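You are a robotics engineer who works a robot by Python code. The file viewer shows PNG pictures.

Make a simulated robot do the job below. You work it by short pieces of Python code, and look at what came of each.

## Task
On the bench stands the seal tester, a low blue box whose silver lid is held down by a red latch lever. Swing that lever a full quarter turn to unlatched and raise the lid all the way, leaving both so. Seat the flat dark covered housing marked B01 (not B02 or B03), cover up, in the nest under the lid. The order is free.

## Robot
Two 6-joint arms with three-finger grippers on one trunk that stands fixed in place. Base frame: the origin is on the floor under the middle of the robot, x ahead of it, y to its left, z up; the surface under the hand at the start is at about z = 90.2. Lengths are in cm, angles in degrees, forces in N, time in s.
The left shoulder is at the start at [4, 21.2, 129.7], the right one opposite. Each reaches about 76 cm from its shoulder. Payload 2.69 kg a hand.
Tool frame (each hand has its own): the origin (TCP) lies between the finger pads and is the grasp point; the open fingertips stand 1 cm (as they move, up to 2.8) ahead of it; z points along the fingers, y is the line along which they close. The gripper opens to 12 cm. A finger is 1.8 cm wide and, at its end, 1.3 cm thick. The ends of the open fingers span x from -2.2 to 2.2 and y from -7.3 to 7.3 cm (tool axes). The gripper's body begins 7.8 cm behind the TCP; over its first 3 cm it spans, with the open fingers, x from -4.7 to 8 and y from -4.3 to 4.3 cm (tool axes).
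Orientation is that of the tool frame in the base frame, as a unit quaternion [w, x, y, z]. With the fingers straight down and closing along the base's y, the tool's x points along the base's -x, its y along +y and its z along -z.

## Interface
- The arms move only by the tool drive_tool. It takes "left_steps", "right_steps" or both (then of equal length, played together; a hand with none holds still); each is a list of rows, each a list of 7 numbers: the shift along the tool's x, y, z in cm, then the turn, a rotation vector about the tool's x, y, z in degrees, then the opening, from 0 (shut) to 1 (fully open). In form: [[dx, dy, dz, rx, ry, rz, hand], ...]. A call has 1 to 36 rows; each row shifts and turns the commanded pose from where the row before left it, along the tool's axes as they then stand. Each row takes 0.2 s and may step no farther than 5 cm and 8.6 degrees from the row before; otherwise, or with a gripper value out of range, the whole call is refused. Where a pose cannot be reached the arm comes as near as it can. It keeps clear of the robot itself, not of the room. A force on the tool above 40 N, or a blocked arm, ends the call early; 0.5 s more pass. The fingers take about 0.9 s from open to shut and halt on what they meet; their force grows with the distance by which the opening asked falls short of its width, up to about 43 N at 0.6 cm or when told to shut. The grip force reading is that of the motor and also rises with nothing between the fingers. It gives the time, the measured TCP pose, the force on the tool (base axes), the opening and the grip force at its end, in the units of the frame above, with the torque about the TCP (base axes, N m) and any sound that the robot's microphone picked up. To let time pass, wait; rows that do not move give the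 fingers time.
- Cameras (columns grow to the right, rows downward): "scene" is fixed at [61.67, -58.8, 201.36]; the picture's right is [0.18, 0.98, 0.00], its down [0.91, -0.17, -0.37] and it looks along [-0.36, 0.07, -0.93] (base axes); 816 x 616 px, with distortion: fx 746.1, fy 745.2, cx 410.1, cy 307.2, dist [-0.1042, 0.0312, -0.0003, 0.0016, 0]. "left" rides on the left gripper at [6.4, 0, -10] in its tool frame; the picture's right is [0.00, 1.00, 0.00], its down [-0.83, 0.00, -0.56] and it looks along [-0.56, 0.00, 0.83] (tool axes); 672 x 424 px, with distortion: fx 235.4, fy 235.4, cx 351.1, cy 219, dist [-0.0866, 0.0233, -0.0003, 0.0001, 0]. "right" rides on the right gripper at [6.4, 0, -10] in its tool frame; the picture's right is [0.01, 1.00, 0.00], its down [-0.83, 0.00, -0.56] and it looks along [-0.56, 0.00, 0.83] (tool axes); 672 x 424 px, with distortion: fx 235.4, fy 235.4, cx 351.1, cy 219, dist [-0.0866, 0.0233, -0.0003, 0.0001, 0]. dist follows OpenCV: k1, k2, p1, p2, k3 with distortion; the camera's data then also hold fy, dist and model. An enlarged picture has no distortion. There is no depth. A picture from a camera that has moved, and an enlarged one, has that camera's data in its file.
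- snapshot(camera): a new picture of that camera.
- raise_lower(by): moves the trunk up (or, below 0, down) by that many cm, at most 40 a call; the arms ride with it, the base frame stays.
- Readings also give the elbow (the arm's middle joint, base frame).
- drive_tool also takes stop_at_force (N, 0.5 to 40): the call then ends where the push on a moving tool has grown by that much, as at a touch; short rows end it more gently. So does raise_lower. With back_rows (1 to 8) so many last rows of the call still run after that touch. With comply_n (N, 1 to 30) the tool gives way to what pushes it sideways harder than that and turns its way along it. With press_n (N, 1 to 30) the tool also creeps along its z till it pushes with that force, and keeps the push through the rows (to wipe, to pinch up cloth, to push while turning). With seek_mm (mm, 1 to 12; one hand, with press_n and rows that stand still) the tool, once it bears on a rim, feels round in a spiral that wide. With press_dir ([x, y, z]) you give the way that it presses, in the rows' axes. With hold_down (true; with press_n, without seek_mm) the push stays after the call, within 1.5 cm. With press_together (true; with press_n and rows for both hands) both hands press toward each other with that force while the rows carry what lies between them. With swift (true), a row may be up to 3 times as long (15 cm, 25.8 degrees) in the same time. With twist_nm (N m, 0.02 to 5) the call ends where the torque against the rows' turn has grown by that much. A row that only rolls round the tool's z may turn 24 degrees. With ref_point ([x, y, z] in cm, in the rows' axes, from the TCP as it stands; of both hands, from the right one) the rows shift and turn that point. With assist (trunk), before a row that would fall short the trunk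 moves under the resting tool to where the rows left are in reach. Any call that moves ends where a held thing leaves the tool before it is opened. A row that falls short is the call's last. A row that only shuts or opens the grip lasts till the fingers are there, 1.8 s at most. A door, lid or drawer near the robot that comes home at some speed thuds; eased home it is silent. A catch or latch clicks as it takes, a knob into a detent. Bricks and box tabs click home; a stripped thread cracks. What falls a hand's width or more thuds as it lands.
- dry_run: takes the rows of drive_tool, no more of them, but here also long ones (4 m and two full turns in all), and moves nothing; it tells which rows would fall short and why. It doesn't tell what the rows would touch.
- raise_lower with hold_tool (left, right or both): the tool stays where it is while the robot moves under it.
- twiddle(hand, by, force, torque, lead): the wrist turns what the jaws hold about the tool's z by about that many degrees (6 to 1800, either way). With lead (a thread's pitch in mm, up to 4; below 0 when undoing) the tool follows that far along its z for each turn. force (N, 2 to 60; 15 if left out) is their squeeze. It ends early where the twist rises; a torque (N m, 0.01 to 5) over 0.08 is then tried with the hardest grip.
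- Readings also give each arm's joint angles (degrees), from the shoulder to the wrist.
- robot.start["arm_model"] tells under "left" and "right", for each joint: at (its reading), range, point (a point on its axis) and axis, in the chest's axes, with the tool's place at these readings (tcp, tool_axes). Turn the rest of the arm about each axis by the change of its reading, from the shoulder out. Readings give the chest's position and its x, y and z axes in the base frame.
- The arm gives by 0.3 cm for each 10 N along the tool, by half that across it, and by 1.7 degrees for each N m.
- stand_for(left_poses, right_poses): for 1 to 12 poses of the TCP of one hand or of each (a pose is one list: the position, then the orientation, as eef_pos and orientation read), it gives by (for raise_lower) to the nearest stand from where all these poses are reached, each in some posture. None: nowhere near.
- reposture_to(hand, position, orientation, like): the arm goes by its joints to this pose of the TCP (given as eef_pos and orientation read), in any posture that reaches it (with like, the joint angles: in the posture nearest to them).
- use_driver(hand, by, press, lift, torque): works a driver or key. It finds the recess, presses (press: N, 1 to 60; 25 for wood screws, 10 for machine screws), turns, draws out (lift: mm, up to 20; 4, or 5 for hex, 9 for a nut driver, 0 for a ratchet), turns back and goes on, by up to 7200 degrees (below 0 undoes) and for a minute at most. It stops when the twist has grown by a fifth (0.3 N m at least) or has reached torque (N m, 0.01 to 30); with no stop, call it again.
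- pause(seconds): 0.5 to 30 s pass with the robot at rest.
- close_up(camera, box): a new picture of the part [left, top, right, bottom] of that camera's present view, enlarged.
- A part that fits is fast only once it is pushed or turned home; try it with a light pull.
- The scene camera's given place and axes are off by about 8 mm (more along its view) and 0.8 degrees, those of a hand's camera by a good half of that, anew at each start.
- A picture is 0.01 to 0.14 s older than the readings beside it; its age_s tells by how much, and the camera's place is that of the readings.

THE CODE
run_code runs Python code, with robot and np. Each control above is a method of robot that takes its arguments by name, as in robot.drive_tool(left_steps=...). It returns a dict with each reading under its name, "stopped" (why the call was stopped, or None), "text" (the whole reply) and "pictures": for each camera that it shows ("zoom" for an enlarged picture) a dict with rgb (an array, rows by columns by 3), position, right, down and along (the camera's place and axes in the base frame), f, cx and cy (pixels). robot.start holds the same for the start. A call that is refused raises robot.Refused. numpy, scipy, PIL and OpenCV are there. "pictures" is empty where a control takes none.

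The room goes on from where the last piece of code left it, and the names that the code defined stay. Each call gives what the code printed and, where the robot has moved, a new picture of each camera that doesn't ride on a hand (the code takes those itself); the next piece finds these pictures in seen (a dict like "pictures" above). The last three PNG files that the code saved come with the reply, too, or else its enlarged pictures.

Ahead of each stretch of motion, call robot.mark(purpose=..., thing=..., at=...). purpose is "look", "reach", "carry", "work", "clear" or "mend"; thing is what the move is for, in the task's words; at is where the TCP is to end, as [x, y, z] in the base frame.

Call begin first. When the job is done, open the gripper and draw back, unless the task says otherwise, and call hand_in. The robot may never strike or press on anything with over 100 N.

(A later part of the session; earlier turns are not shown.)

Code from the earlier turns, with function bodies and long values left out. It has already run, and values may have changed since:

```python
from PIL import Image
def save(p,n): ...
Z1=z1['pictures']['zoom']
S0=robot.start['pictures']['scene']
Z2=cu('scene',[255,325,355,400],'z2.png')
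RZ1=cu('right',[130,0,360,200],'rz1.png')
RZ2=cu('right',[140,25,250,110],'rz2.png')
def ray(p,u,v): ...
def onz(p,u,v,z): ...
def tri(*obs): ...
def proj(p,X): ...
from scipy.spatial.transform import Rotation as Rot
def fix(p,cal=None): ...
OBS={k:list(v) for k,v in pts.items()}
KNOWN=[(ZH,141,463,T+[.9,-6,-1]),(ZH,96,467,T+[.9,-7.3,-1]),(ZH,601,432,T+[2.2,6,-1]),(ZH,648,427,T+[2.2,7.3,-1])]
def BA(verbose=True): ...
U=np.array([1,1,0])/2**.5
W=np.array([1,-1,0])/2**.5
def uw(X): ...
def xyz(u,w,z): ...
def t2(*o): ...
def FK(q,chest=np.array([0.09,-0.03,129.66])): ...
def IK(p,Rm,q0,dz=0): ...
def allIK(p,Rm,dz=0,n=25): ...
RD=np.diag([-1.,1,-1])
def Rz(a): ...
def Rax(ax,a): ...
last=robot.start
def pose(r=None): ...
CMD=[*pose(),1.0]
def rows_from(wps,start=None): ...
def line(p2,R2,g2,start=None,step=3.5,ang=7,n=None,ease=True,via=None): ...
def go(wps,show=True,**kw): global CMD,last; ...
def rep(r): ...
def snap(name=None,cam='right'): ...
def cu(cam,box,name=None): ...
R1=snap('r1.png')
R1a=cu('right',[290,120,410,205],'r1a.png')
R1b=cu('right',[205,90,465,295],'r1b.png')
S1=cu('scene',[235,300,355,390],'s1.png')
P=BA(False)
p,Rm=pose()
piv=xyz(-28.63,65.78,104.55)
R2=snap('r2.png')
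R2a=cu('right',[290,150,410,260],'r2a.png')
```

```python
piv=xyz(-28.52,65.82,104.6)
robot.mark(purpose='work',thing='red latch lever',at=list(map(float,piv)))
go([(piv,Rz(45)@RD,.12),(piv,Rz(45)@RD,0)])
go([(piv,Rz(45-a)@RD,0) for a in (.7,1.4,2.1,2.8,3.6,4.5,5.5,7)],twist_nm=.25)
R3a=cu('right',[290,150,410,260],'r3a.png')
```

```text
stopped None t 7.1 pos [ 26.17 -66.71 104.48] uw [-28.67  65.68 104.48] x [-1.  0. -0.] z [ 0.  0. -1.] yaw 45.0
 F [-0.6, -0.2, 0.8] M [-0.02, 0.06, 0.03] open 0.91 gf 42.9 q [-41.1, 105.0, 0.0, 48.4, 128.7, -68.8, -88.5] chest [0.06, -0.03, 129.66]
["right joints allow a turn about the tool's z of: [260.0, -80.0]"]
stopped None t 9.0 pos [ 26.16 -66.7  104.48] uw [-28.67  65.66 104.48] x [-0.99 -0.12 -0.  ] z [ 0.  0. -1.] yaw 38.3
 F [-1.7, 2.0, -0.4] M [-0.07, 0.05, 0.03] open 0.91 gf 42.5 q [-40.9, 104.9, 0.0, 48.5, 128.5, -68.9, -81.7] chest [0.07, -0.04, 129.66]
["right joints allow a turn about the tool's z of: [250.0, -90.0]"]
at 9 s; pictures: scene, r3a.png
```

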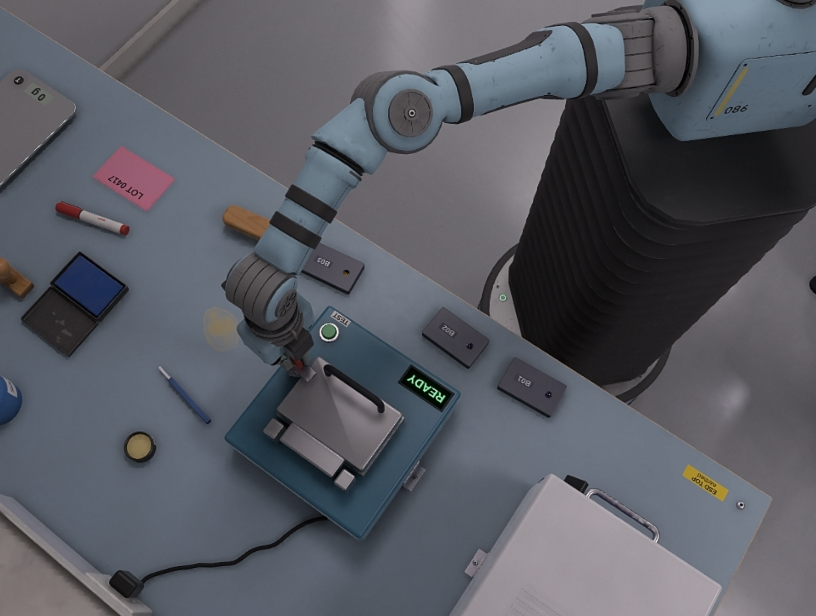

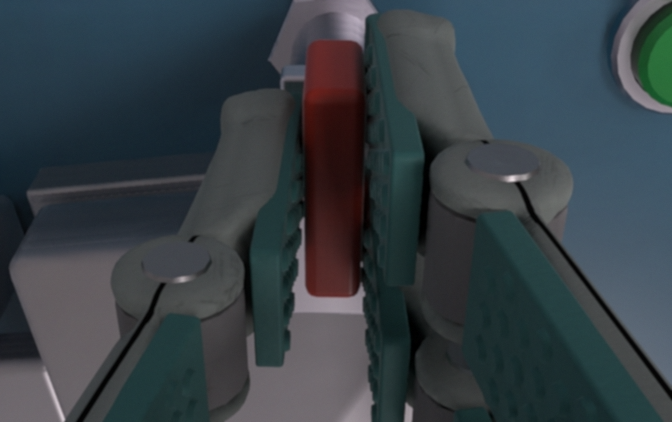

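```python
go([(piv,Rz(45-a)@RD,0) for a in (11,17,24,32,40,48,56,64,71,77,82,85,87,88,89,89.7,90.4,91,91.6)],twist_nm=.3)
R4=snap('r4.png');S4=cu('scene',[235,320,355,410],'s4.png')
```

```text
stopped stopped in row 19 (right hand): the torque grew by the amount asked; the commanded pose is now the measured one t 13.2 pos [ 26.22 -66.56 104.52] uw [-28.52  65.61 104.52] x [ 0. -1.  0.] z [ 0.01 -0.   -1.  ] yaw -45.2
 F [-0.6, 0.1, -0.5] M [0.12, 0.04, 0.04] open 0.91 gf 42.9 q [-40.5, 104.8, 0.0, 48.7, 128.4, -69.0, 1.8] chest [0.06, -0.03, 129.67]
["right joints allow a turn about the tool's z of: [170.0, -170.0]", 'stopped in row 19 (right hand): the torque grew by the amount asked; the commanded pose is now the measured one']
at 13 s; pictures: scene, r4.png, s4.png
```

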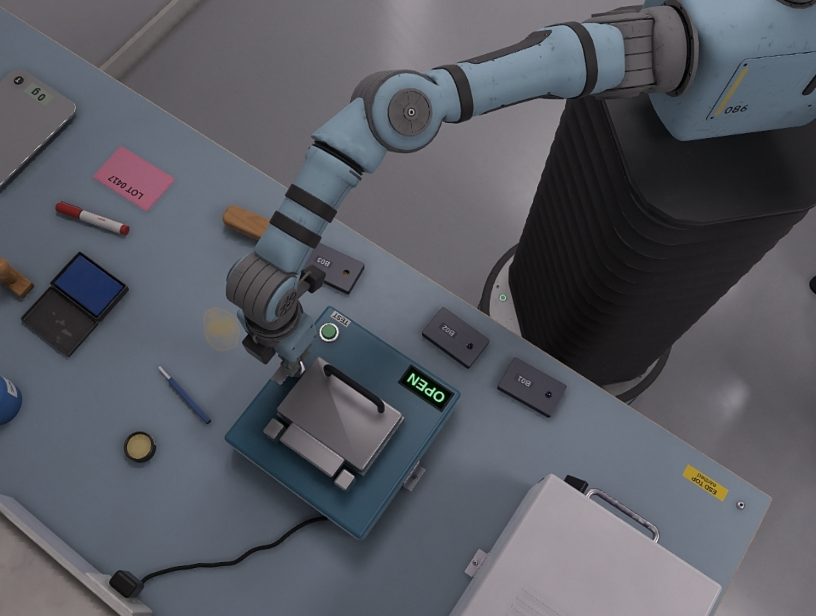

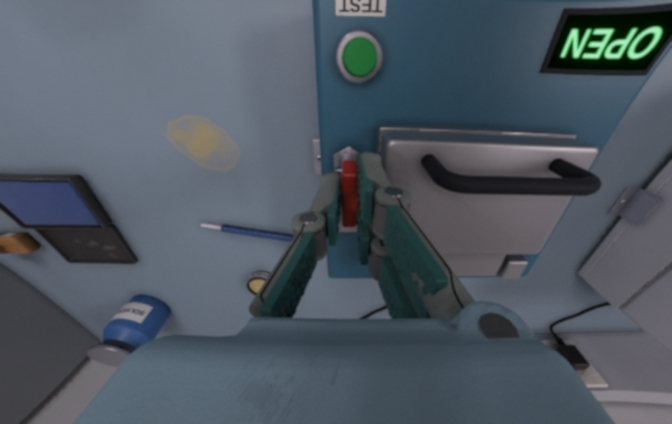

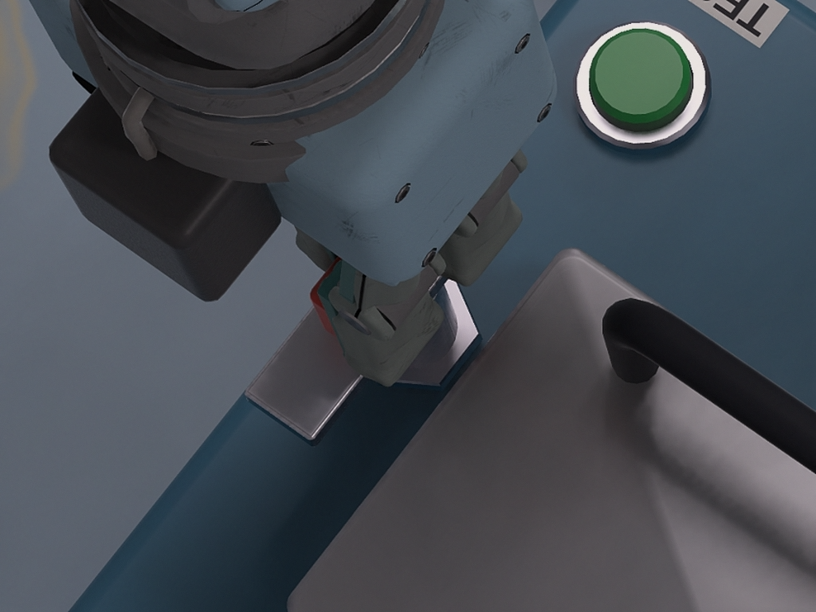

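```python
R4a=cu('right',[370,110,620,290],'r4a.png')
S4h=cu('scene',[255,405,375,495],'s4h.png')
def crop(p,box,s,name):
    im=Image.fromarray(np.asarray(p['rgb']).astype(np.uint8)).crop(box).resize(((box[2]-box[0])*s,(box[3]-box[1])*s),Image.BICUBIC);im.save(name)
crop(R2,(200,170,320,280),7,'c.png')
```

```text
at 13 s; pictures: r4a.png, s4h.png, c.png
```

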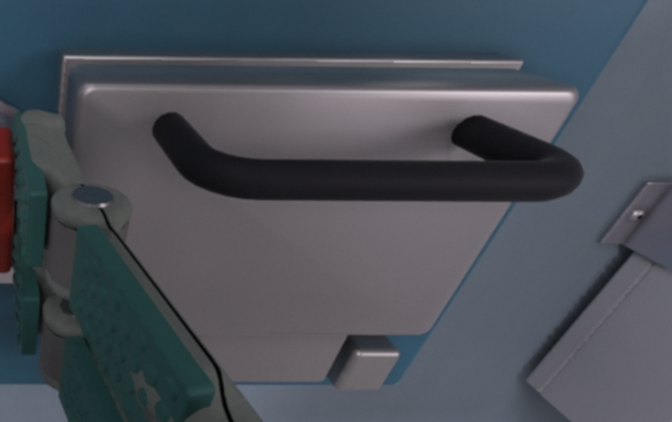

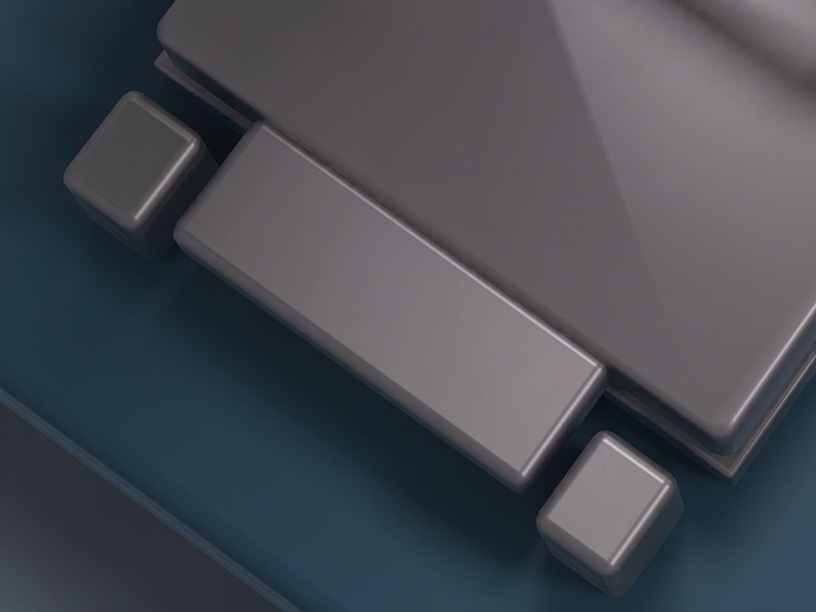

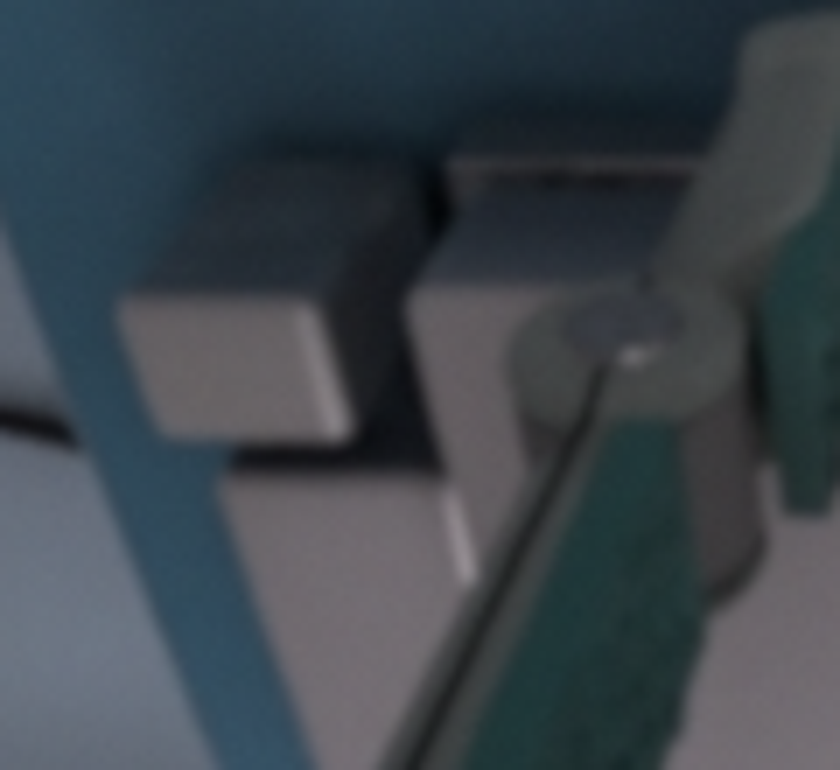

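```python
OBS['btn']+= [(R2,439,176),(R4,360,57)]
OBS['hbL']=[(S4h,135,158),(RZ1,203,254),(R1b,186,203),(R2,200+237/7-.5,170+368/7-.5)]
OBS['hbR']=[(S4h,609,499),(RZ1,331,350),(R4a,367,371)]
OBS['nestFL']=[(R1a,448,239),(R4a,64,57),(RZ2,403,149)]
OBS['nestFR']=[(R4a,521,62),(Z1,553,297),(RZ1,422,264)]
OBS['nestRL']=[(S4h,155,65),(R2a,7,166),(R1b,233,163)]
OBS['hx1'].append((R2a,299,2));OBS['hx3'].append((R2a,370,2));OBS['hx2'].append((R2a,267,60));OBS['hx4'].append((R2a,401,61))
OBS['pl1'].append((R2a,375,318));OBS['pl2'].append((R2a,290,318))
P=BA(False)
for k in ['btn','hbL','hbR','nestFL','nestFR','nestRL','hx1','hx2','hx3','hx4','pl1','pl2','lv1','T1','T3','b1lens','B02lens']: print(k,uw(P[k]),[round(float(np.linalg.norm(proj(fix(p),P[k])-[u,v])),1) for p,u,v in OBS[k]])
print('footL',t2((Z2,598,395),(RZ2,425,255),(R4a,170,128)),'footR',t2((Z1,498,276),(RZ1,376,258),(R4a,472,132)))
# bar: intersect rays in the w-z plane
def wz(*obs):
    A=[];b=[]
    for p,u,v in obs:
        o,d=ray(fix(p),u,v);o=uw(o)[1:];d=uw(d)[1:];n=np.array([-d[1],d[0]]);n/=np.linalg.norm(n);A.append(n);b.append(n@o)
    s=np.linalg.lstsq(np.array(A),np.array(b),rcond=None)[0];return s,np.array(A)@s-b
print('bar',wz((R4a,380,180),(R1b,388,310),(Z1,435,218),(R2,369,290)))
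print('bar edges',wz((R4a,380,160),(R1b,388,310)),wz((R4a,380,200),(R1b,388,310)))
print('lid front top edge',wz((R4a,300,91),(R1a,441,350)))
print('lid rear',t2((S4h,729,432),(R4a,428,332)), 'arm',t2((S4h,176,230),(R2,200+222/7-.5,170+482/7-.5)))
```

```text
{'scene': array([ 0.43, -1.05,  1.52,  0.19,  1.01, -0.09]), 'right': array([ 0.28,  0.27, -0.76, -0.52, -0.01, -0.06]), 'left': array([-0.07,  0.43,  0.41, -0.45,  0.18, -0.29])} 20.158908432804118
btn [-27.89  58.57  98.09] [1.1, 0.9, 1.1, 0.2, 0.2]
hbL [-25.    74.77 100.54] [2.2, 0.6, 3.1, 0.7]
hbR [-13.02  74.81 100.47] [0.6, 0.6, 1.3]
nestFL [-26.34  62.88  98.22] [0.5, 1.0, 1.4]
nestFR [-11.53  63.01  98.19] [0.4, 0.9, 0.2]
nestRL [-26.41  72.74  98.35] [1.4, 1.3, 1.6]
hx1 [-29.72  66.46  97.53] [0.3, 1.6, 1.2]
hx2 [-28.54  67.16  97.6 ] [0.5, 2.0, 2.3]
hx3 [-29.71  65.07  97.49] [1.9, 1.9, 2.2]
hx4 [-28.52  64.37  97.58] [0.3, 2.1, 1.7]
pl1 [-24.78  64.93 101.43] [1.5, 2.9, 2.0, 2.7]
pl2 [-24.78  66.61 101.43] [2.1, 1.8, 1.5, 3.6]
lv1 [-30.27  65.39 103.54] [0.8, 1.4, 0.7]
T1 [-29.37  56.31  97.2 ] [0.7, 2.0]
T3 [-26.35  55.27  97.17] [0.8, 1.2, 1.7]
b1lens [ 3.54 46.41 91.67] [0.4, 0.7]
B02lens [-10.44  46.58  91.6 ] [1.0, 1.2, 0.4]
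footL (array([-23.44,  64.32, 100.76]), [0.03, 0.02, 0.05]) footR (array([-14.44,  64.41, 100.86]), [0.04, 0.09, 0.06])
bar (array([ 64.3, 104.2]), array([ 0.  , -0.03, -0.01,  0.04]))
bar edges (array([ 64.27, 103.08]), array([0., 0.])) (array([ 64.38, 105.05]), array([-0., -0.]))
lid front top edge (array([ 63.15, 100.89]), array([-0., -0.]))
lid rear (array([-11.8 ,  72.43, 100.71]), [0.02, 0.02]) arm (array([-23.37,  75.45, 100.58]), [0.01, 0.01])
at 13 s; pictures: none, as the robot has not moved
```

```python
UC=-18.95;HW,HZ=74.8,99.85
def bar(th):
    t=np.radians(th);a,n=10.5,4.35
    return xyz(UC,HW-a*np.cos(t)+n*np.sin(t),HZ+a*np.sin(t)+n*np.cos(t))
def Rlean(psi,yaw=45):  # wrist leans toward the robot, psi = elevation
    Rm=Rax(U,90-psi)@Rz(yaw)@RD
    if Rm[:,2]@W<-1e-6 and psi<90: Rm=Rax(U,psi-90)@Rz(yaw)@RD
    return Rm
def hpose(th,psi,d=1.8,yaw=45):
    Rm=Rlean(psi,yaw);return bar(th)-d*Rm[:,2],Rm
q=np.array(last['right_joint angles'])
for dz in (0,-5):
    q=np.array([-40,105,0,48,128,-69,-88])
    for th,psi in [(0,64),(30,64),(60,64),(80,64),(90,64),(95,64)]:
        q,e=IK(*hpose(th,psi),q,dz);print(dz,th,psi,q,round(e,2))
for dz in (5,0,-5,-10,-15,-20):
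    print('B01',dz,[s for s in allIK(xyz(.9,46.5,93.3),Rz(48.5)@RD,dz,n=14) if s[5]<0])
    print('B01 up',dz,[s for s in allIK(xyz(.9,46.5,105),Rz(48.5)@RD,dz,n=14) if s[5]<0])
    print('nest',dz,[s for s in allIK(xyz(UC,67.8,101),Rz(45)@RD,dz,n=14) if s[5]<0])
# knuckle position from the gripped-lever picture
pp=fix(R3a);tp=np.array([26.16,-66.7,104.48]);Rt=Rz(38.3)@RD
for (u,v),x in [((175,262),.9),((112,285),.7),((222,105),.5),((500,160),2.2),((572,190),2.0),((455,30),1.8),((368,15),2.2),((298,92),.9)]:
    o,d=ray(pp,u,v);o=Rt.T@(o-tp);d=Rt.T@d;print((u,v),o+d*(x-o[0])/d[0])
```

```text
0 0 64 [ -7.69  90.01   0.    95.03  69.   -76.14 -34.41] 3.74
0 30 64 [  2.86  90.01   0.    87.36  72.61 -79.33 -45.67] 2.13
0 60 64 [ 27.87  74.62   0.    75.44  55.44 -90.22 -62.89] 0.0
0 80 64 [ 49.78  61.96   0.    56.92  35.17 -92.79 -79.59] 0.0
0 90 64 [ 59.28  57.8    0.    44.94  26.67 -88.57 -86.5 ] 0.0
0 95 64 [ 64.67  55.95   0.    37.42  22.24 -85.06 -89.84] 0.0
-5 0 64 [  4.34  90.01   0.    94.23  71.56 -87.45 -39.45] 3.83
-5 30 64 [ 14.    90.01   0.    87.35  72.6  -88.79 -49.04] 1.68
-5 60 64 [  44.32   70.15    0.     72.98   46.1  -102.58  -69.72] 0.0
-5 80 64 [ 62.84  59.76   0.    53.85  26.29 -99.8  -84.92] 0.0
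-5 90 64 [ 71.75  56.17   0.    41.34  17.83 -93.79 -90.8 ] 0.0
-5 95 64 [ 77.25  54.54   0.    33.13  13.17 -89.28 -93.54] 0.0
B01 5 [array([   7.83,   25.46,    0.  ,  105.35,   27.27, -111.62,  -41.46])]
B01 up 5 []
nest 5 [array([ 38.42,  55.04,   0.  ,  41.82,  40.1 , -94.59, -82.78])]
B01 0 []
B01 up 0 [array([-38.26, 145.72,   0.  , 120.52, 118.94, -30.35, -14.03])]
nest 0 [array([-65.09, 121.77,   0.  ,  48.6 , 154.94, -57.76, -86.66]), array([  40.51,   58.24,    0.  ,   48.57,   41.52, -102.86,  -80.23])]
B01 -5 []
B01 up -5 [array([-28.53, 145.68,   0.  , 120.58, 127.63, -38.72, -21.21])]
nest -5 [array([-52.91, 120.17,   0.  ,  51.31, 144.65, -64.34, -81.83]), array([  46.75,   59.84,    0.  ,   51.29,   39.28, -110.69,  -80.3 ])]
B01 -10 [array([-41.81, 146.11,   0.  , 120.02, 115.96, -27.53, -11.39])]
B01 up -10 [array([-20.17, 147.  ,   0.  , 118.55, 135.94, -47.15, -27.79])]
nest -10 [array([-44.17, 120.52,   0.  ,  50.75, 139.47, -72.  , -79.96])]
B01 -15 [array([-31.7 , 145.51,   0.  , 120.8 , 124.69, -35.87, -18.85])]
B01 up -15 []
nest -15 [array([-39.32, 122.72,   0.  ,  46.78, 138.61, -79.91, -80.81])]
B01 -20 [array([-22.88, 146.52,   0.  , 119.45, 133.26, -44.25, -25.63])]
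B01 up -20 []
nest -20 [array([-38.91, 126.36,   0.  ,  38.09, 141.18, -88.62, -84.34])]
(175, 262) [ 0.9  -1.84 -2.32]
(112, 285) [ 0.7  -2.56 -2.5 ]
(222, 105) [ 0.5  -1.89  2.92]
(500, 160) [ 2.2   1.79 -2.25]
(572, 190) [ 2.    2.54 -2.54]
(455, 30) [1.8  1.88 2.91]
(368, 15) [2.2  0.49 2.43]
(298, 92) [ 0.9  -0.61  2.55]
at 13 s; pictures: none, as the robot has not moved
```

```python
qA=np.array([-40,120,0,55,135,-65,-80.]);qB=np.array([40,55,0,60,40,-95,-75.])
def feas(p,Rm,q0,dz):
    q,e=IK(p,Rm,q0,dz);return (e<.05 and (q[1]>90)==(q0[1]>90) and q[3]>22),q
for nm,q0,dzs in (('A',qA,(0,-5,-10,-15,-20)),('B',qB,(7,3,0,-5))):
    for dz in dzs:
        s=[]
        for th in (0,20,40,60,75,85,90,95,105):
            ok=[psi for psi in range(40,97,3) if feas(*hpose(th,psi),q0,dz)[0]]
            s.append((th,(min(ok),max(ok)) if ok else None))
        print(nm,dz,s)
```

```text
A 0 [(0, (85, 94)), (20, (79, 94)), (40, (70, 94)), (60, (61, 82)), (75, (52, 76)), (85, (46, 70)), (90, (43, 67)), (95, (40, 64)), (105, (40, 61))]
A -5 [(0, (85, 94)), (20, (76, 94)), (40, (67, 94)), (60, (58, 79)), (75, (52, 73)), (85, (46, 67)), (90, (43, 67)), (95, (40, 64)), (105, (40, 61))]
A -10 [(0, (82, 94)), (20, (73, 94)), (40, (64, 94)), (60, (55, 76)), (75, (46, 70)), (85, (43, 67)), (90, (40, 64)), (95, (40, 61)), (105, (40, 58))]
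A -15 [(0, (76, 94)), (20, (67, 94)), (40, (58, 82)), (60, (49, 73)), (75, (43, 67)), (85, (40, 64)), (90, (40, 61)), (95, (40, 58)), (105, (40, 55))]
A -20 [(0, (67, 94)), (20, (58, 94)), (40, (49, 79)), (60, (40, 67)), (75, (40, 61)), (85, (40, 58)), (90, (40, 55)), (95, (40, 55)), (105, (40, 52))]
B 7 [(0, (79, 94)), (20, (76, 94)), (40, (70, 94)), (60, (61, 82)), (75, (49, 76)), (85, (40, 70)), (90, (40, 67)), (95, (40, 64)), (105, (40, 61))]
B 3 [(0, (82, 94)), (20, (79, 94)), (40, (73, 94)), (60, (61, 82)), (75, (52, 76)), (85, (43, 70)), (90, (40, 67)), (95, (40, 64)), (105, (40, 61))]
B 0 [(0, (85, 94)), (20, (79, 94)), (40, (70, 94)), (60, (61, 82)), (75, (52, 76)), (85, (46, 70)), (90, (43, 67)), (95, (40, 64)), (105, (40, 61))]
B -5 [(0, (85, 94)), (20, (79, 79)), (40, (70, 73)), (60, (58, 79)), (75, (52, 73)), (85, (46, 67)), (90, (43, 67)), (95, (40, 64)), (105, (40, 61))]
at 13 s; pictures: none, as the robot has not moved
```

```python
from scipy.interpolate import PchipInterpolator as PC
def spline(keys,n,start=None):
    # keys: (t, pos, R, g); smooth monotone interpolation
    p,Rm,g=start or CMD
    ts=[0]+[k[0] for k in keys]
    V=[np.r_[uw(p),0,0,0,g]]+[np.r_[uw(k[1]),Rot.from_matrix(Rm.T@k[2]).as_rotvec(),k[3]] for k in keys]
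    f=PC(ts,np.array(V));out=[]
    for t in np.linspace(0,ts[-1],n+1)[1:]:
        v=f(t);out.append((xyz(*v[:3]),Rm@Rot.from_rotvec(v[3:6]).as_matrix(),float(np.clip(v[6],0,1))))
    return out
def chk(w,start=None):
    r=np.array(rows_from(w,start));print(len(r),'max step',np.linalg.norm(r[:,:3],axis=1).max().round(2),np.linalg.norm(r[:,3:6],axis=1).max().round(2))
p0,Rm0,_=CMD
ph,Rh=hpose(0,89,1.4)
wa=[(p0,Rm0,.24),(p0+[0,0,1],Rm0,.24),(p0+[0,0,2.8],Rm0,.24)]
wb=spline([(2.5,p0+[0,0,4.8]+U*.8,Rz(-30)@RD,.27),(12.5,ph+[0,0,3.4],Rh,.3),(16,ph,Rh,.3)],17,start=wa[-1])
chk(wa+wb);print(robot.dry_run(right_steps=rows_from(wa+wb))['text'])
```

```text
20 max step 1.8 9.43
every row is in reach
at 13 s; pictures: scene
```

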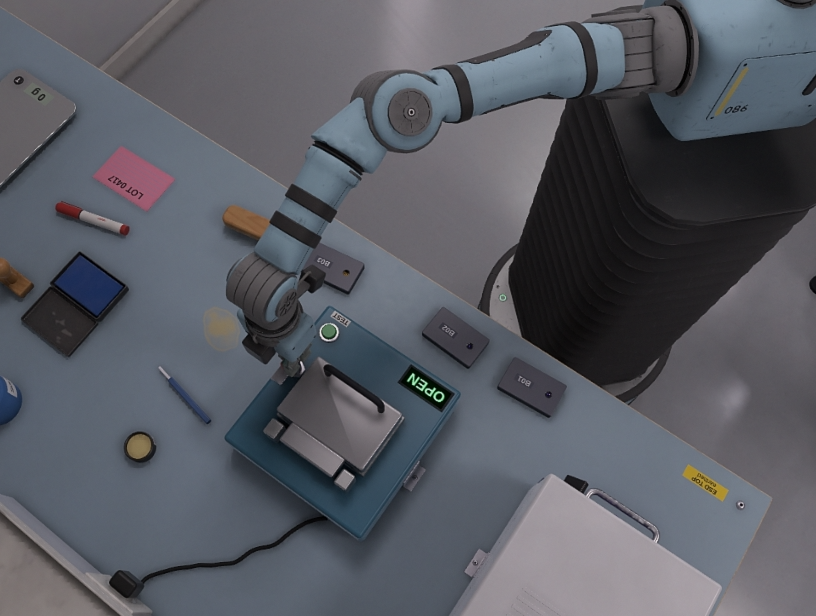

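```python
wb=spline([(2.5,p0+[0,0,4.8]+U*.8,Rz(-30)@RD,.27),(12.5,ph+[0,0,3.4],Rh,.3),(16,ph,Rh,.3)],19,start=wa[-1])
chk(wa+wb)
robot.mark(purpose='clear',thing='red latch lever',at=list(map(float,wa[-1][0])))
go(wa[:1])
robot.mark(purpose='reach',thing='silver lid (its handle)',at=list(map(float,ph)))
go(wa[1:]+wb)
R5=snap('r5.png');S5=cu('scene',[255,320,415,440],'s5.png')
q=np.array(last['right_joint angles'])
PSI=PC([0,20,40,60,75,90,95],[89,86,80,73.5,69.5,66.5,65]);DD=PC([0,40,90,95],[1.4,1.4,1.85,1.9])
for th in (0,10,20,30,40,50,60,70,80,90,95):
    q,e=IK(*hpose(th,float(PSI(th)),float(DD(th))),q,last['chest position'][2]-129.66);print(th,q,round(e,2))
```

```text
22 max step 1.8 8.43
stopped None t 14.1 pos [ 26.25 -66.58 104.49] uw [-28.52  65.64 104.49] x [ 0. -1.  0.] z [ 0.01 -0.   -1.  ] yaw -45.2
 F [-0.5, -0.2, 1.0] M [0.0, -0.02, 0.03] open 2.89 gf 0.0 q [-40.6, 104.8, 0.0, 48.7, 128.5, -69.0, 1.7] chest [0.09, -0.04, 129.66]
["right joints allow a turn about the tool's z of: [170.0, -170.0]"]
stopped None t 18.7 pos [ 31.98 -58.94 105.5 ] uw [-19.06  64.29 105.5 ] x [-1.    0.    0.01] z [-0.01  0.02 -1.  ] yaw 45.0
 F [1.0, -0.2, 0.8] M [0.03, 0.0, -0.01] open 3.62 gf 0.1 q [-32.5, 109.5, 0.0, 71.2, 118.2, -64.4, -64.2] chest [0.09, -0.06, 129.66]
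["right joints allow a turn about the tool's z of: [230.0, -100.0]"]
0 [-32.29 109.29   0.    71.34 118.14 -64.48 -64.19] 0.0
10 [-30.85 110.54   0.    69.65 118.82 -65.94 -65.18] 0.0
20 [-30.58 112.18   0.    67.47 120.14 -66.12 -66.57] 0.0
30 [-30.52 113.53   0.    65.59 120.8  -65.09 -67.56] 0.0
40 [-31.15 114.79   0.    63.68 121.52 -62.93 -68.53] 0.0
50 [-33.22 116.33   0.    60.96 123.53 -60.02 -70.23] 0.0
60 [-36.57 118.01   0.    57.44 126.91 -56.74 -72.66] 0.0
70 [-41.65 119.95   0.    52.52 132.58 -53.7  -76.41] 0.0
80 [-48.71 122.14   0.    45.63 141.1  -51.72 -81.76] 0.0
90 [-57.54 124.25   0.    36.83 151.74 -51.21 -87.91] 0.0
95 [-61.04 124.8    0.    33.86 155.63 -50.05 -89.86] 0.0
at 19 s; pictures: scene, r5.png, s5.png
```

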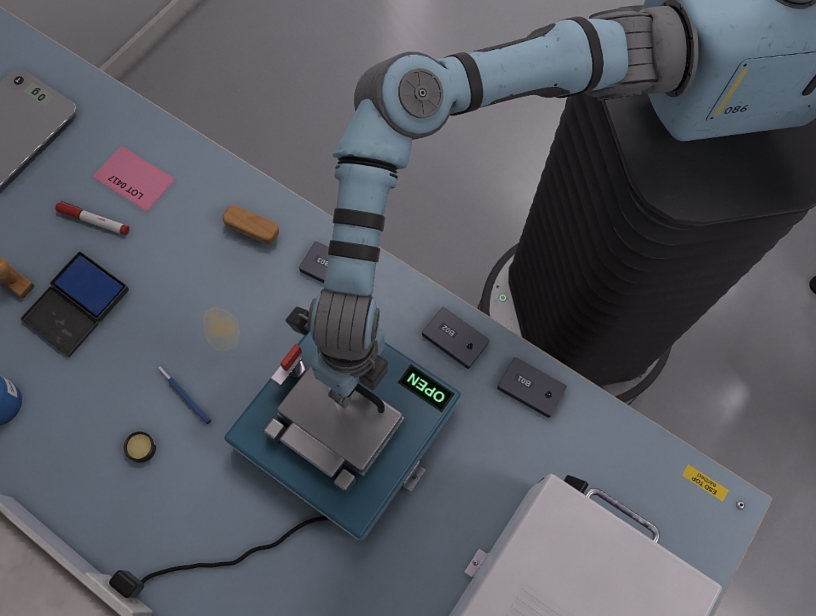

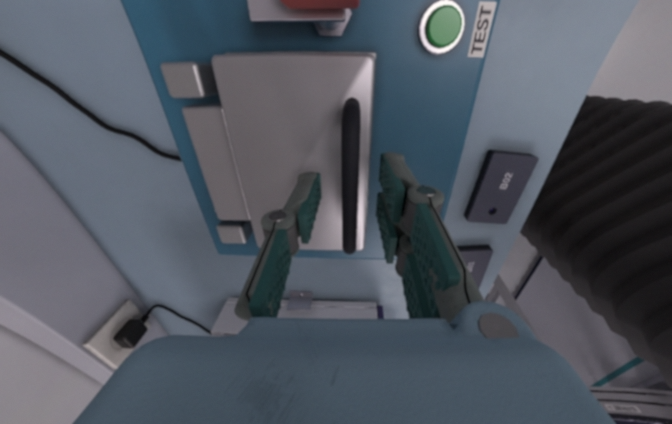

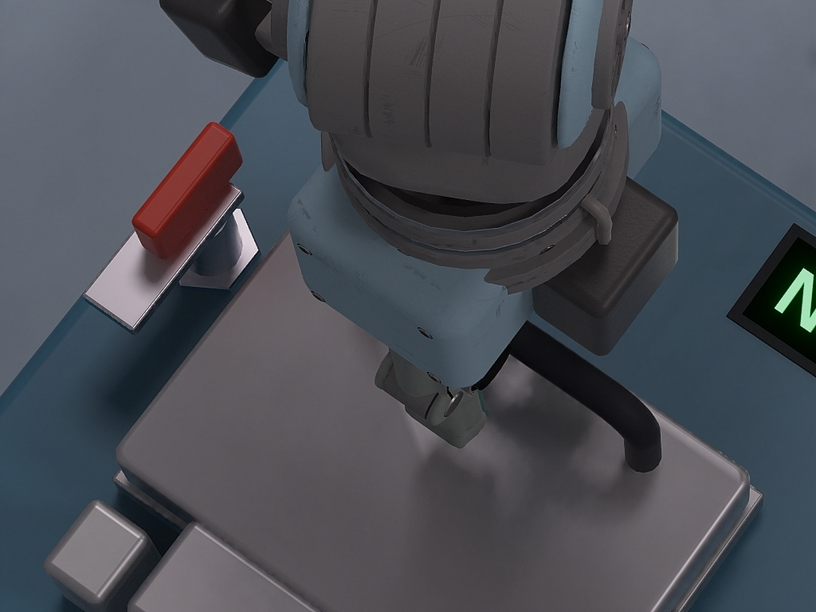

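```python
G=.055
def arc(ths,g=G): return [(*hpose(t,float(PSI(t)),float(DD(t))),g) for t in ths]
robot.mark(purpose='work',thing='silver lid',at=list(map(float,arc([90])[0][0])))
go([(ph,Rh,G)])
go(arc([1.5,4,7,10,13,16,19,22,25,28,31,34,37,40]),stop_at_force=20)
R6=snap('r6.png');R6a=cu('right',[270,80,450,260],'r6a.png')
```

```text
stopped None t 19.2 pos [ 31.86 -59.03 105.63] uw [-19.21  64.27 105.63] x [-1.    0.    0.01] z [-0.01  0.02 -1.  ] yaw 45.0
 F [-0.1, 0.5, -0.2] M [-0.01, -0.05, 0.0] open 0.98 gf 15.1 q [-32.2, 109.2, 0.0, 71.4, 117.8, -64.5, -64.1] chest [0.09, -0.06, 129.66]
["right joints allow a turn about the tool's z of: [230.0, -100.0]"]
stopped None t 22.9 pos [ 35.4  -62.41 111.53] uw [-19.1   69.16 111.53] x [-1.   -0.01  0.  ] z [-0.01  0.17 -0.99] yaw 44.5
 F [-2.0, 3.9, 0.3] M [0.06, 0.18, -0.34] open 0.98 gf 21.9 q [-32.0, 115.3, 0.0, 62.8, 122.5, -63.2, -68.7] chest [-0.1, 0.15, 129.73]
["right joints allow a turn about the tool's z of: [240.0, -100.0]"]
at 23 s; pictures: scene, r6.png, r6a.png
```

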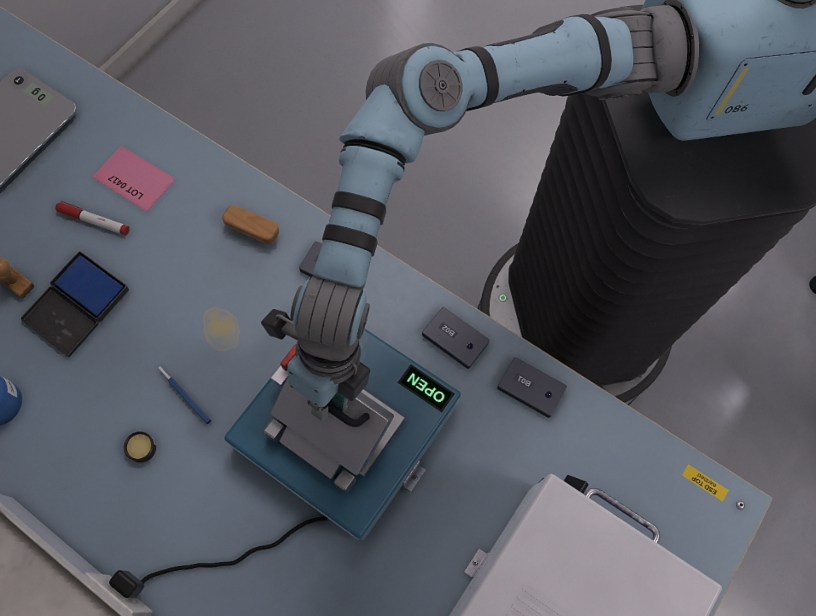

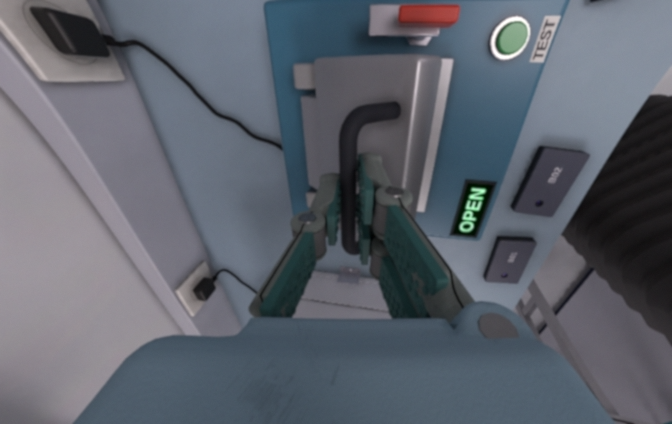

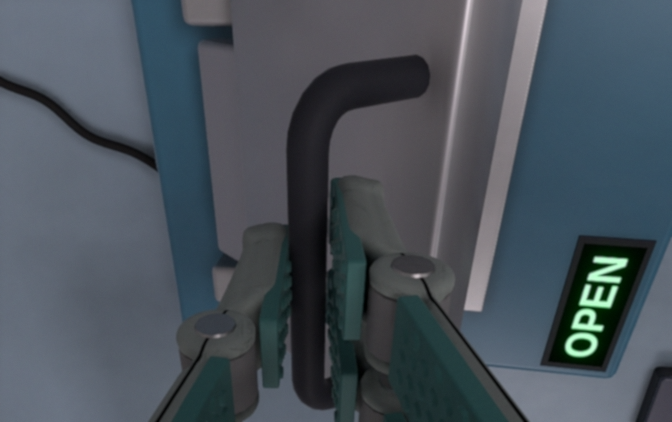

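```python
go(arc(list(np.linspace(42.5,86,19))),stop_at_force=15)
R7=snap('r7.png');R7a=cu('right',[270,80,450,260],'r7a.png');S7=cu('scene',[255,340,425,500],'s7.png')
```

```text
stopped None t 27.5 pos [ 41.53 -68.49 112.17] uw [-19.06  77.8  112.17] x [-1.   -0.01 -0.  ] z [-0.    0.38 -0.92] yaw 44.4
 F [-1.0, 0.8, -1.7] M [0.11, -0.05, -0.27] open 1.03 gf 21.8 q [-55.1, 123.8, 0.0, 39.4, 148.6, -51.5, -85.5] chest [-0.03, -0.01, 129.57]
["right joints allow a turn about the tool's z of: [260.0, -80.0]"]
at 27 s; pictures: scene, r7.png, r7a.png, s7.png
```

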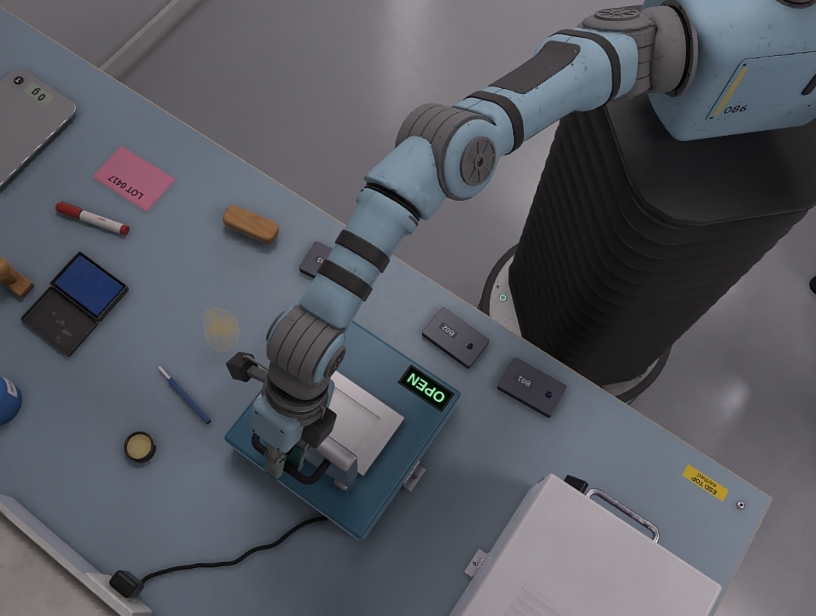

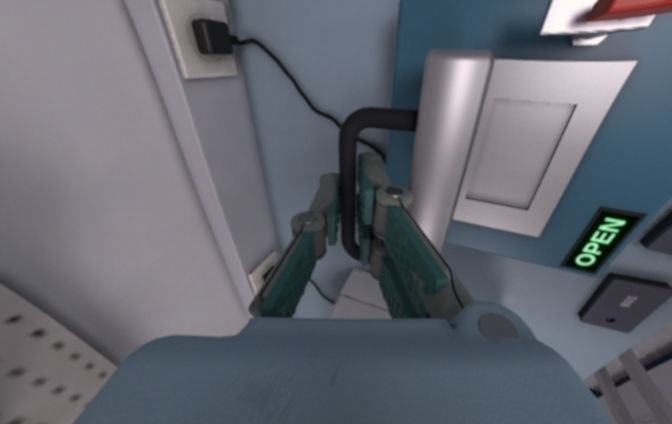

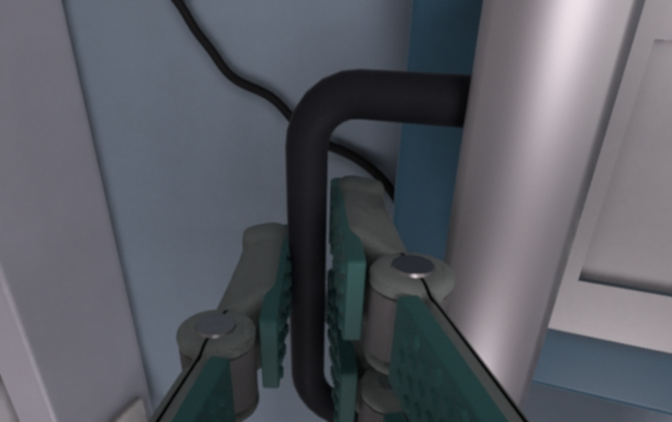

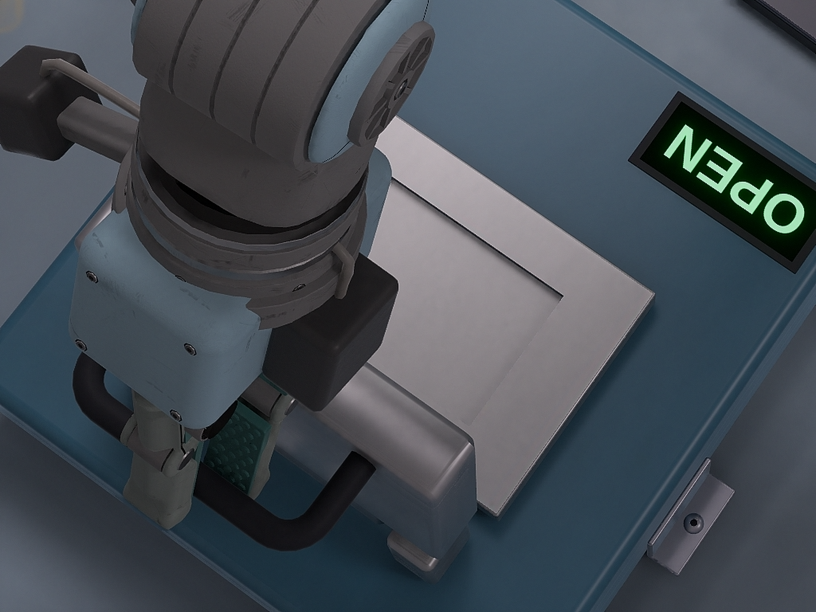

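```python
tp,Rt=pose()
def tool_of(s): return Rt.T@(xyz(UC,*s)-tp)
b,_=wz((R7a,308,200),(S7,240,512));print('bar',b,tool_of(b),'ang',np.degrees(np.arctan2(b[1]-HZ,HW-b[0]))-22.5,np.hypot(b[1]-HZ,HW-b[0]))
for u,v in [(462,130),(447,260),(398,230),(384,190)]:
    o,d=ray(fix(R7a),u,v);o=Rt.T@(o-tp);d=Rt.T@d;print([(z,round((o+d*(z-o[2])/d[2])[1],2)) for z in (-1,-.5,0,1,2.5)])
q=np.array(last['right_joint angles'])
for th,psi,d in [(90,67,1.85),(95,66,1.9),(95,67,1.9),(97,66,2.),(100,65,2.1),(100,66,2.1)]:
    print(th,psi,IK(*hpose(th,psi,d),q,0),robot.dry_run(right_steps=rows_from([(*hpose(th,psi,d),G)]))['text'])
R7n=cu('right',[430,50,650,240],'r7n.png')
```

```text
bar [ 78.59 109.85] [-0.12  0.16  2.45] ang 88.253798591464 10.689282612361586
[(-1, np.float64(2.89)), (-0.5, np.float64(3.03)), (0, np.float64(3.16)), (1, np.float64(3.43)), (2.5, np.float64(3.83))]
[(-1, np.float64(3.0)), (-0.5, np.float64(3.14)), (0, np.float64(3.28)), (1, np.float64(3.56)), (2.5, np.float64(3.98))]
[(-1, np.float64(1.94)), (-0.5, np.float64(2.03)), (0, np.float64(2.11)), (1, np.float64(2.29)), (2.5, np.float64(2.54))]
[(-1, np.float64(1.61)), (-0.5, np.float64(1.67)), (0, np.float64(1.74)), (1, np.float64(1.88)), (2.5, np.float64(2.08))]
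90 67 (array([-59.05, 124.67,   0.  ,  34.79, 153.71, -52.59, -89.05]), np.float64(2.693767990736128e-12)) every row is in reach
95 66 (array([-64.63, 125.66,   0.  ,  28.93, 159.99, -53.4 , -92.17]), np.float64(4.755530593632789e-14)) every row is in reach
95 67 (array([-66.  , 125.99,   0.  ,  26.93, 161.49, -55.04, -92.87]), np.float64(0.16671862541261698)) right hand would fall short: row 1 (row 1: joint 1, 4 at its end (1 is at the shoulder); short by 0.3 cm and 0.0 degrees; another posture of the arm reaches the last pose; with assist the robot looks for a place from which the rows are in reach)
97 66 (array([-66.  , 125.88,   0.  ,  27.5 , 161.44, -53.55, -92.79]), np.float64(0.13499004021142388)) right hand would fall short: row 1 (row 1: joint 1, 4 at its end (1 is at the shoulder); short by 0.3 cm and 0.0 degrees; another posture of the arm reaches the last pose; with assist the robot looks for a place from which the rows are in reach)
100 65 (array([-66.  , 125.74,   0.  ,  28.45, 161.28, -51.4 , -92.59]), np.float64(0.222501583992251)) right hand would fall short: row 1 (row 1: joint 1, 4 at its end (1 is at the shoulder); short by 0.5 cm and 0.0 degrees; another posture of the arm reaches the last pose; with assist the robot looks for a place from which the rows are in reach)
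100 66 (array([-66.  , 125.81,   0.  ,  28.25, 161.23, -52.02, -92.54]), np.float64(0.4636214272663193)) right hand would fall short: row 1 (row 1: joint 1, 4 at its end (1 is at the shoulder); short by 0.9 cm and 0.0 degrees; no clear posture reaches the last pose from here; it does with the tool turned by [-11.0, -11.0, 0.0] degrees about the base axes; with assist the robot looks for a place from which the rows are in reach)
at 27 s; pictures: scene, r7n.png
```

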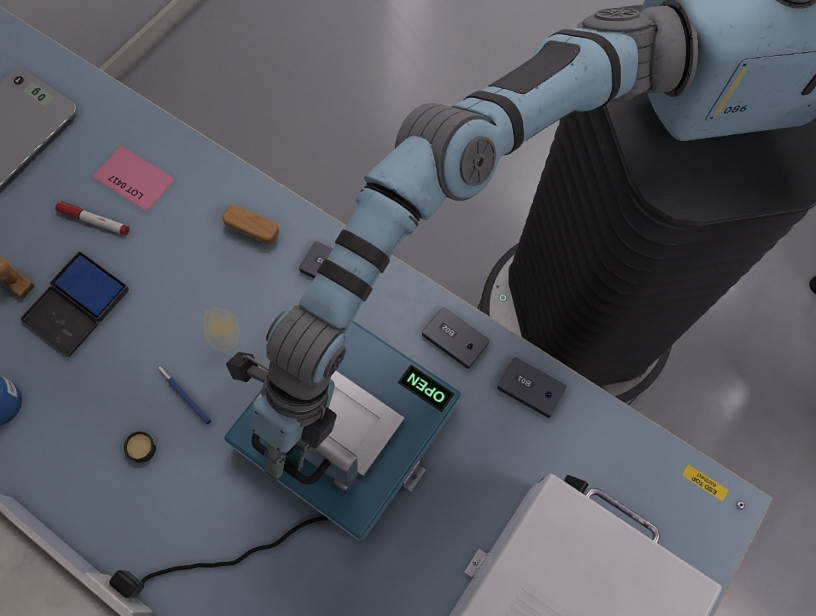

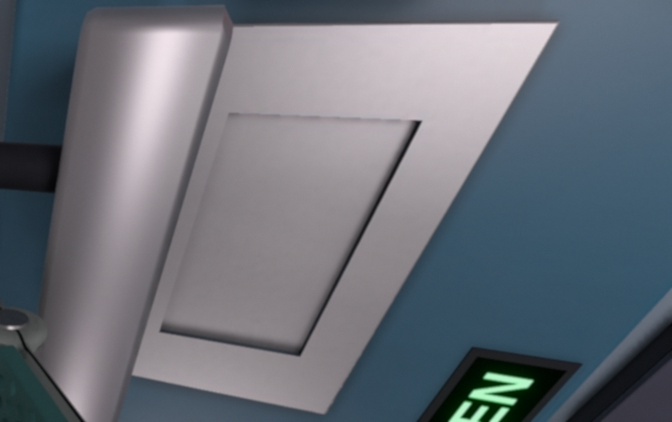

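```python
o,d=ray(fix(R7a),308,96);o=Rt.T@(o-tp);d=Rt.T@d;print('bar in tool',o+d*(4.38-o[0])/d[0])
w=[(*hpose(th,psi,d),G) for th,psi,d in [(88,67,1.82),(90,66.5,1.85),(92,66,1.88),(94,65.5,1.9),(95.5,65.1,1.92),(97,64.7,1.95),(98,64.4,1.95)]]
robot.mark(purpose='work',thing='silver lid',at=list(map(float,w[-1][0])))
go(w,stop_at_force=6)
R8=snap('r8.png');R8a=cu('right',[270,80,450,260],'r8a.png');S8=cu('scene',[235,360,405,520],'s8.png')
```

```text
bar in tool [4.38 0.15 1.77]
stopped None t 29.4 pos [ 42.8  -69.74 111.36] uw [-19.05  79.58 111.36] x [-1.   -0.01  0.  ] z [-0.01  0.43 -0.91] yaw 44.5
 F [-3.0, 3.8, -4.7] M [0.28, 0.11, -0.18] open 1.03 gf 22.2 q [-66.0, 125.8, 0.0, 28.5, 161.0, -51.8, -91.9] chest [-0.1, 0.04, 129.67]
["right joints allow a turn about the tool's z of: [260.0, -80.0]"]
at 29 s; pictures: scene, r8.png, r8a.png, s8.png
```

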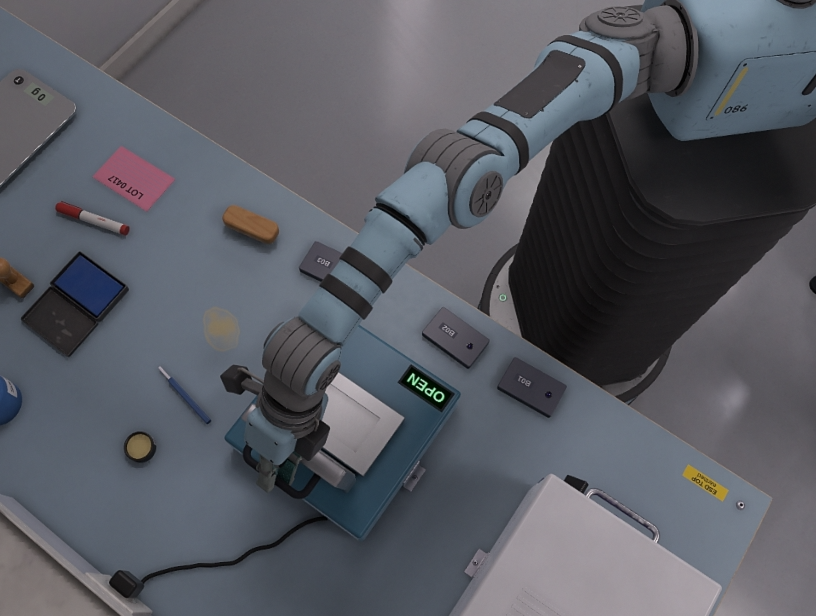

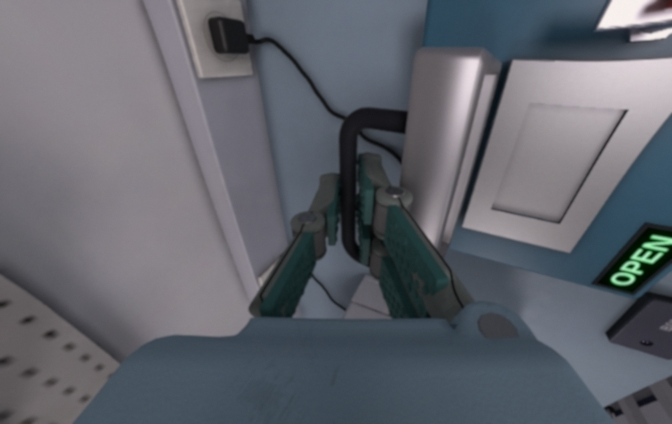

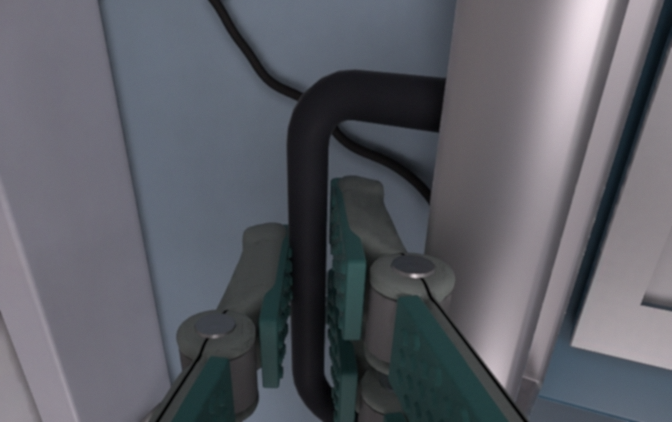

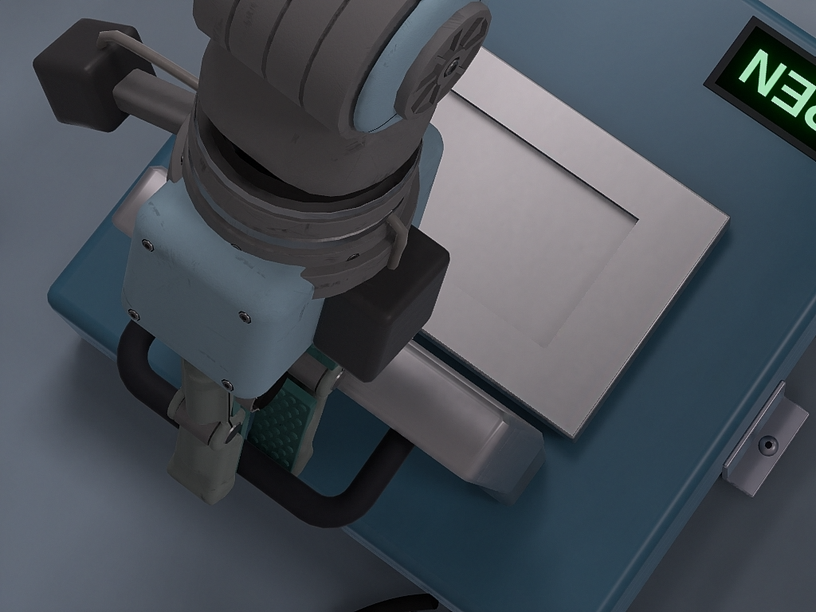

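```python
p0,Rm0,_=CMD
zt,yt=Rm0[:,2],Rm0[:,1]
w=[(p0,Rm0,.13)]+[(p0-zt*a-yt*b,Rm0,.13) for a,b in [(.3,.05),(.8,.1),(1.5,.15),(2.5,.3),(3.6,.5),(4.6,.6),(5.2,.6)]]
robot.mark(purpose='clear',thing='silver lid (its handle)',at=list(map(float,w[-1][0])))
go(w)
R9=snap('r9.png');S9=cu('scene',[235,360,405,520],'s9.png')
```

```text
stopped None t 32.1 pos [ 41.71 -68.7  116.33] uw [-19.08  78.07 116.33] x [-1. -0.  0.] z [-0.    0.43 -0.9 ] yaw 45.0
 F [0.6, 0.7, 0.9] M [0.02, 0.04, 0.01] open 1.55 gf 0.0 q [-45.7, 123.3, 0.0, 42.8, 139.9, -52.8, -82.3] chest [0.02, -0.05, 129.55]
["right joints allow a turn about the tool's z of: [250.0, -90.0]"]
at 32 s; pictures: scene, r9.png, s9.png
```

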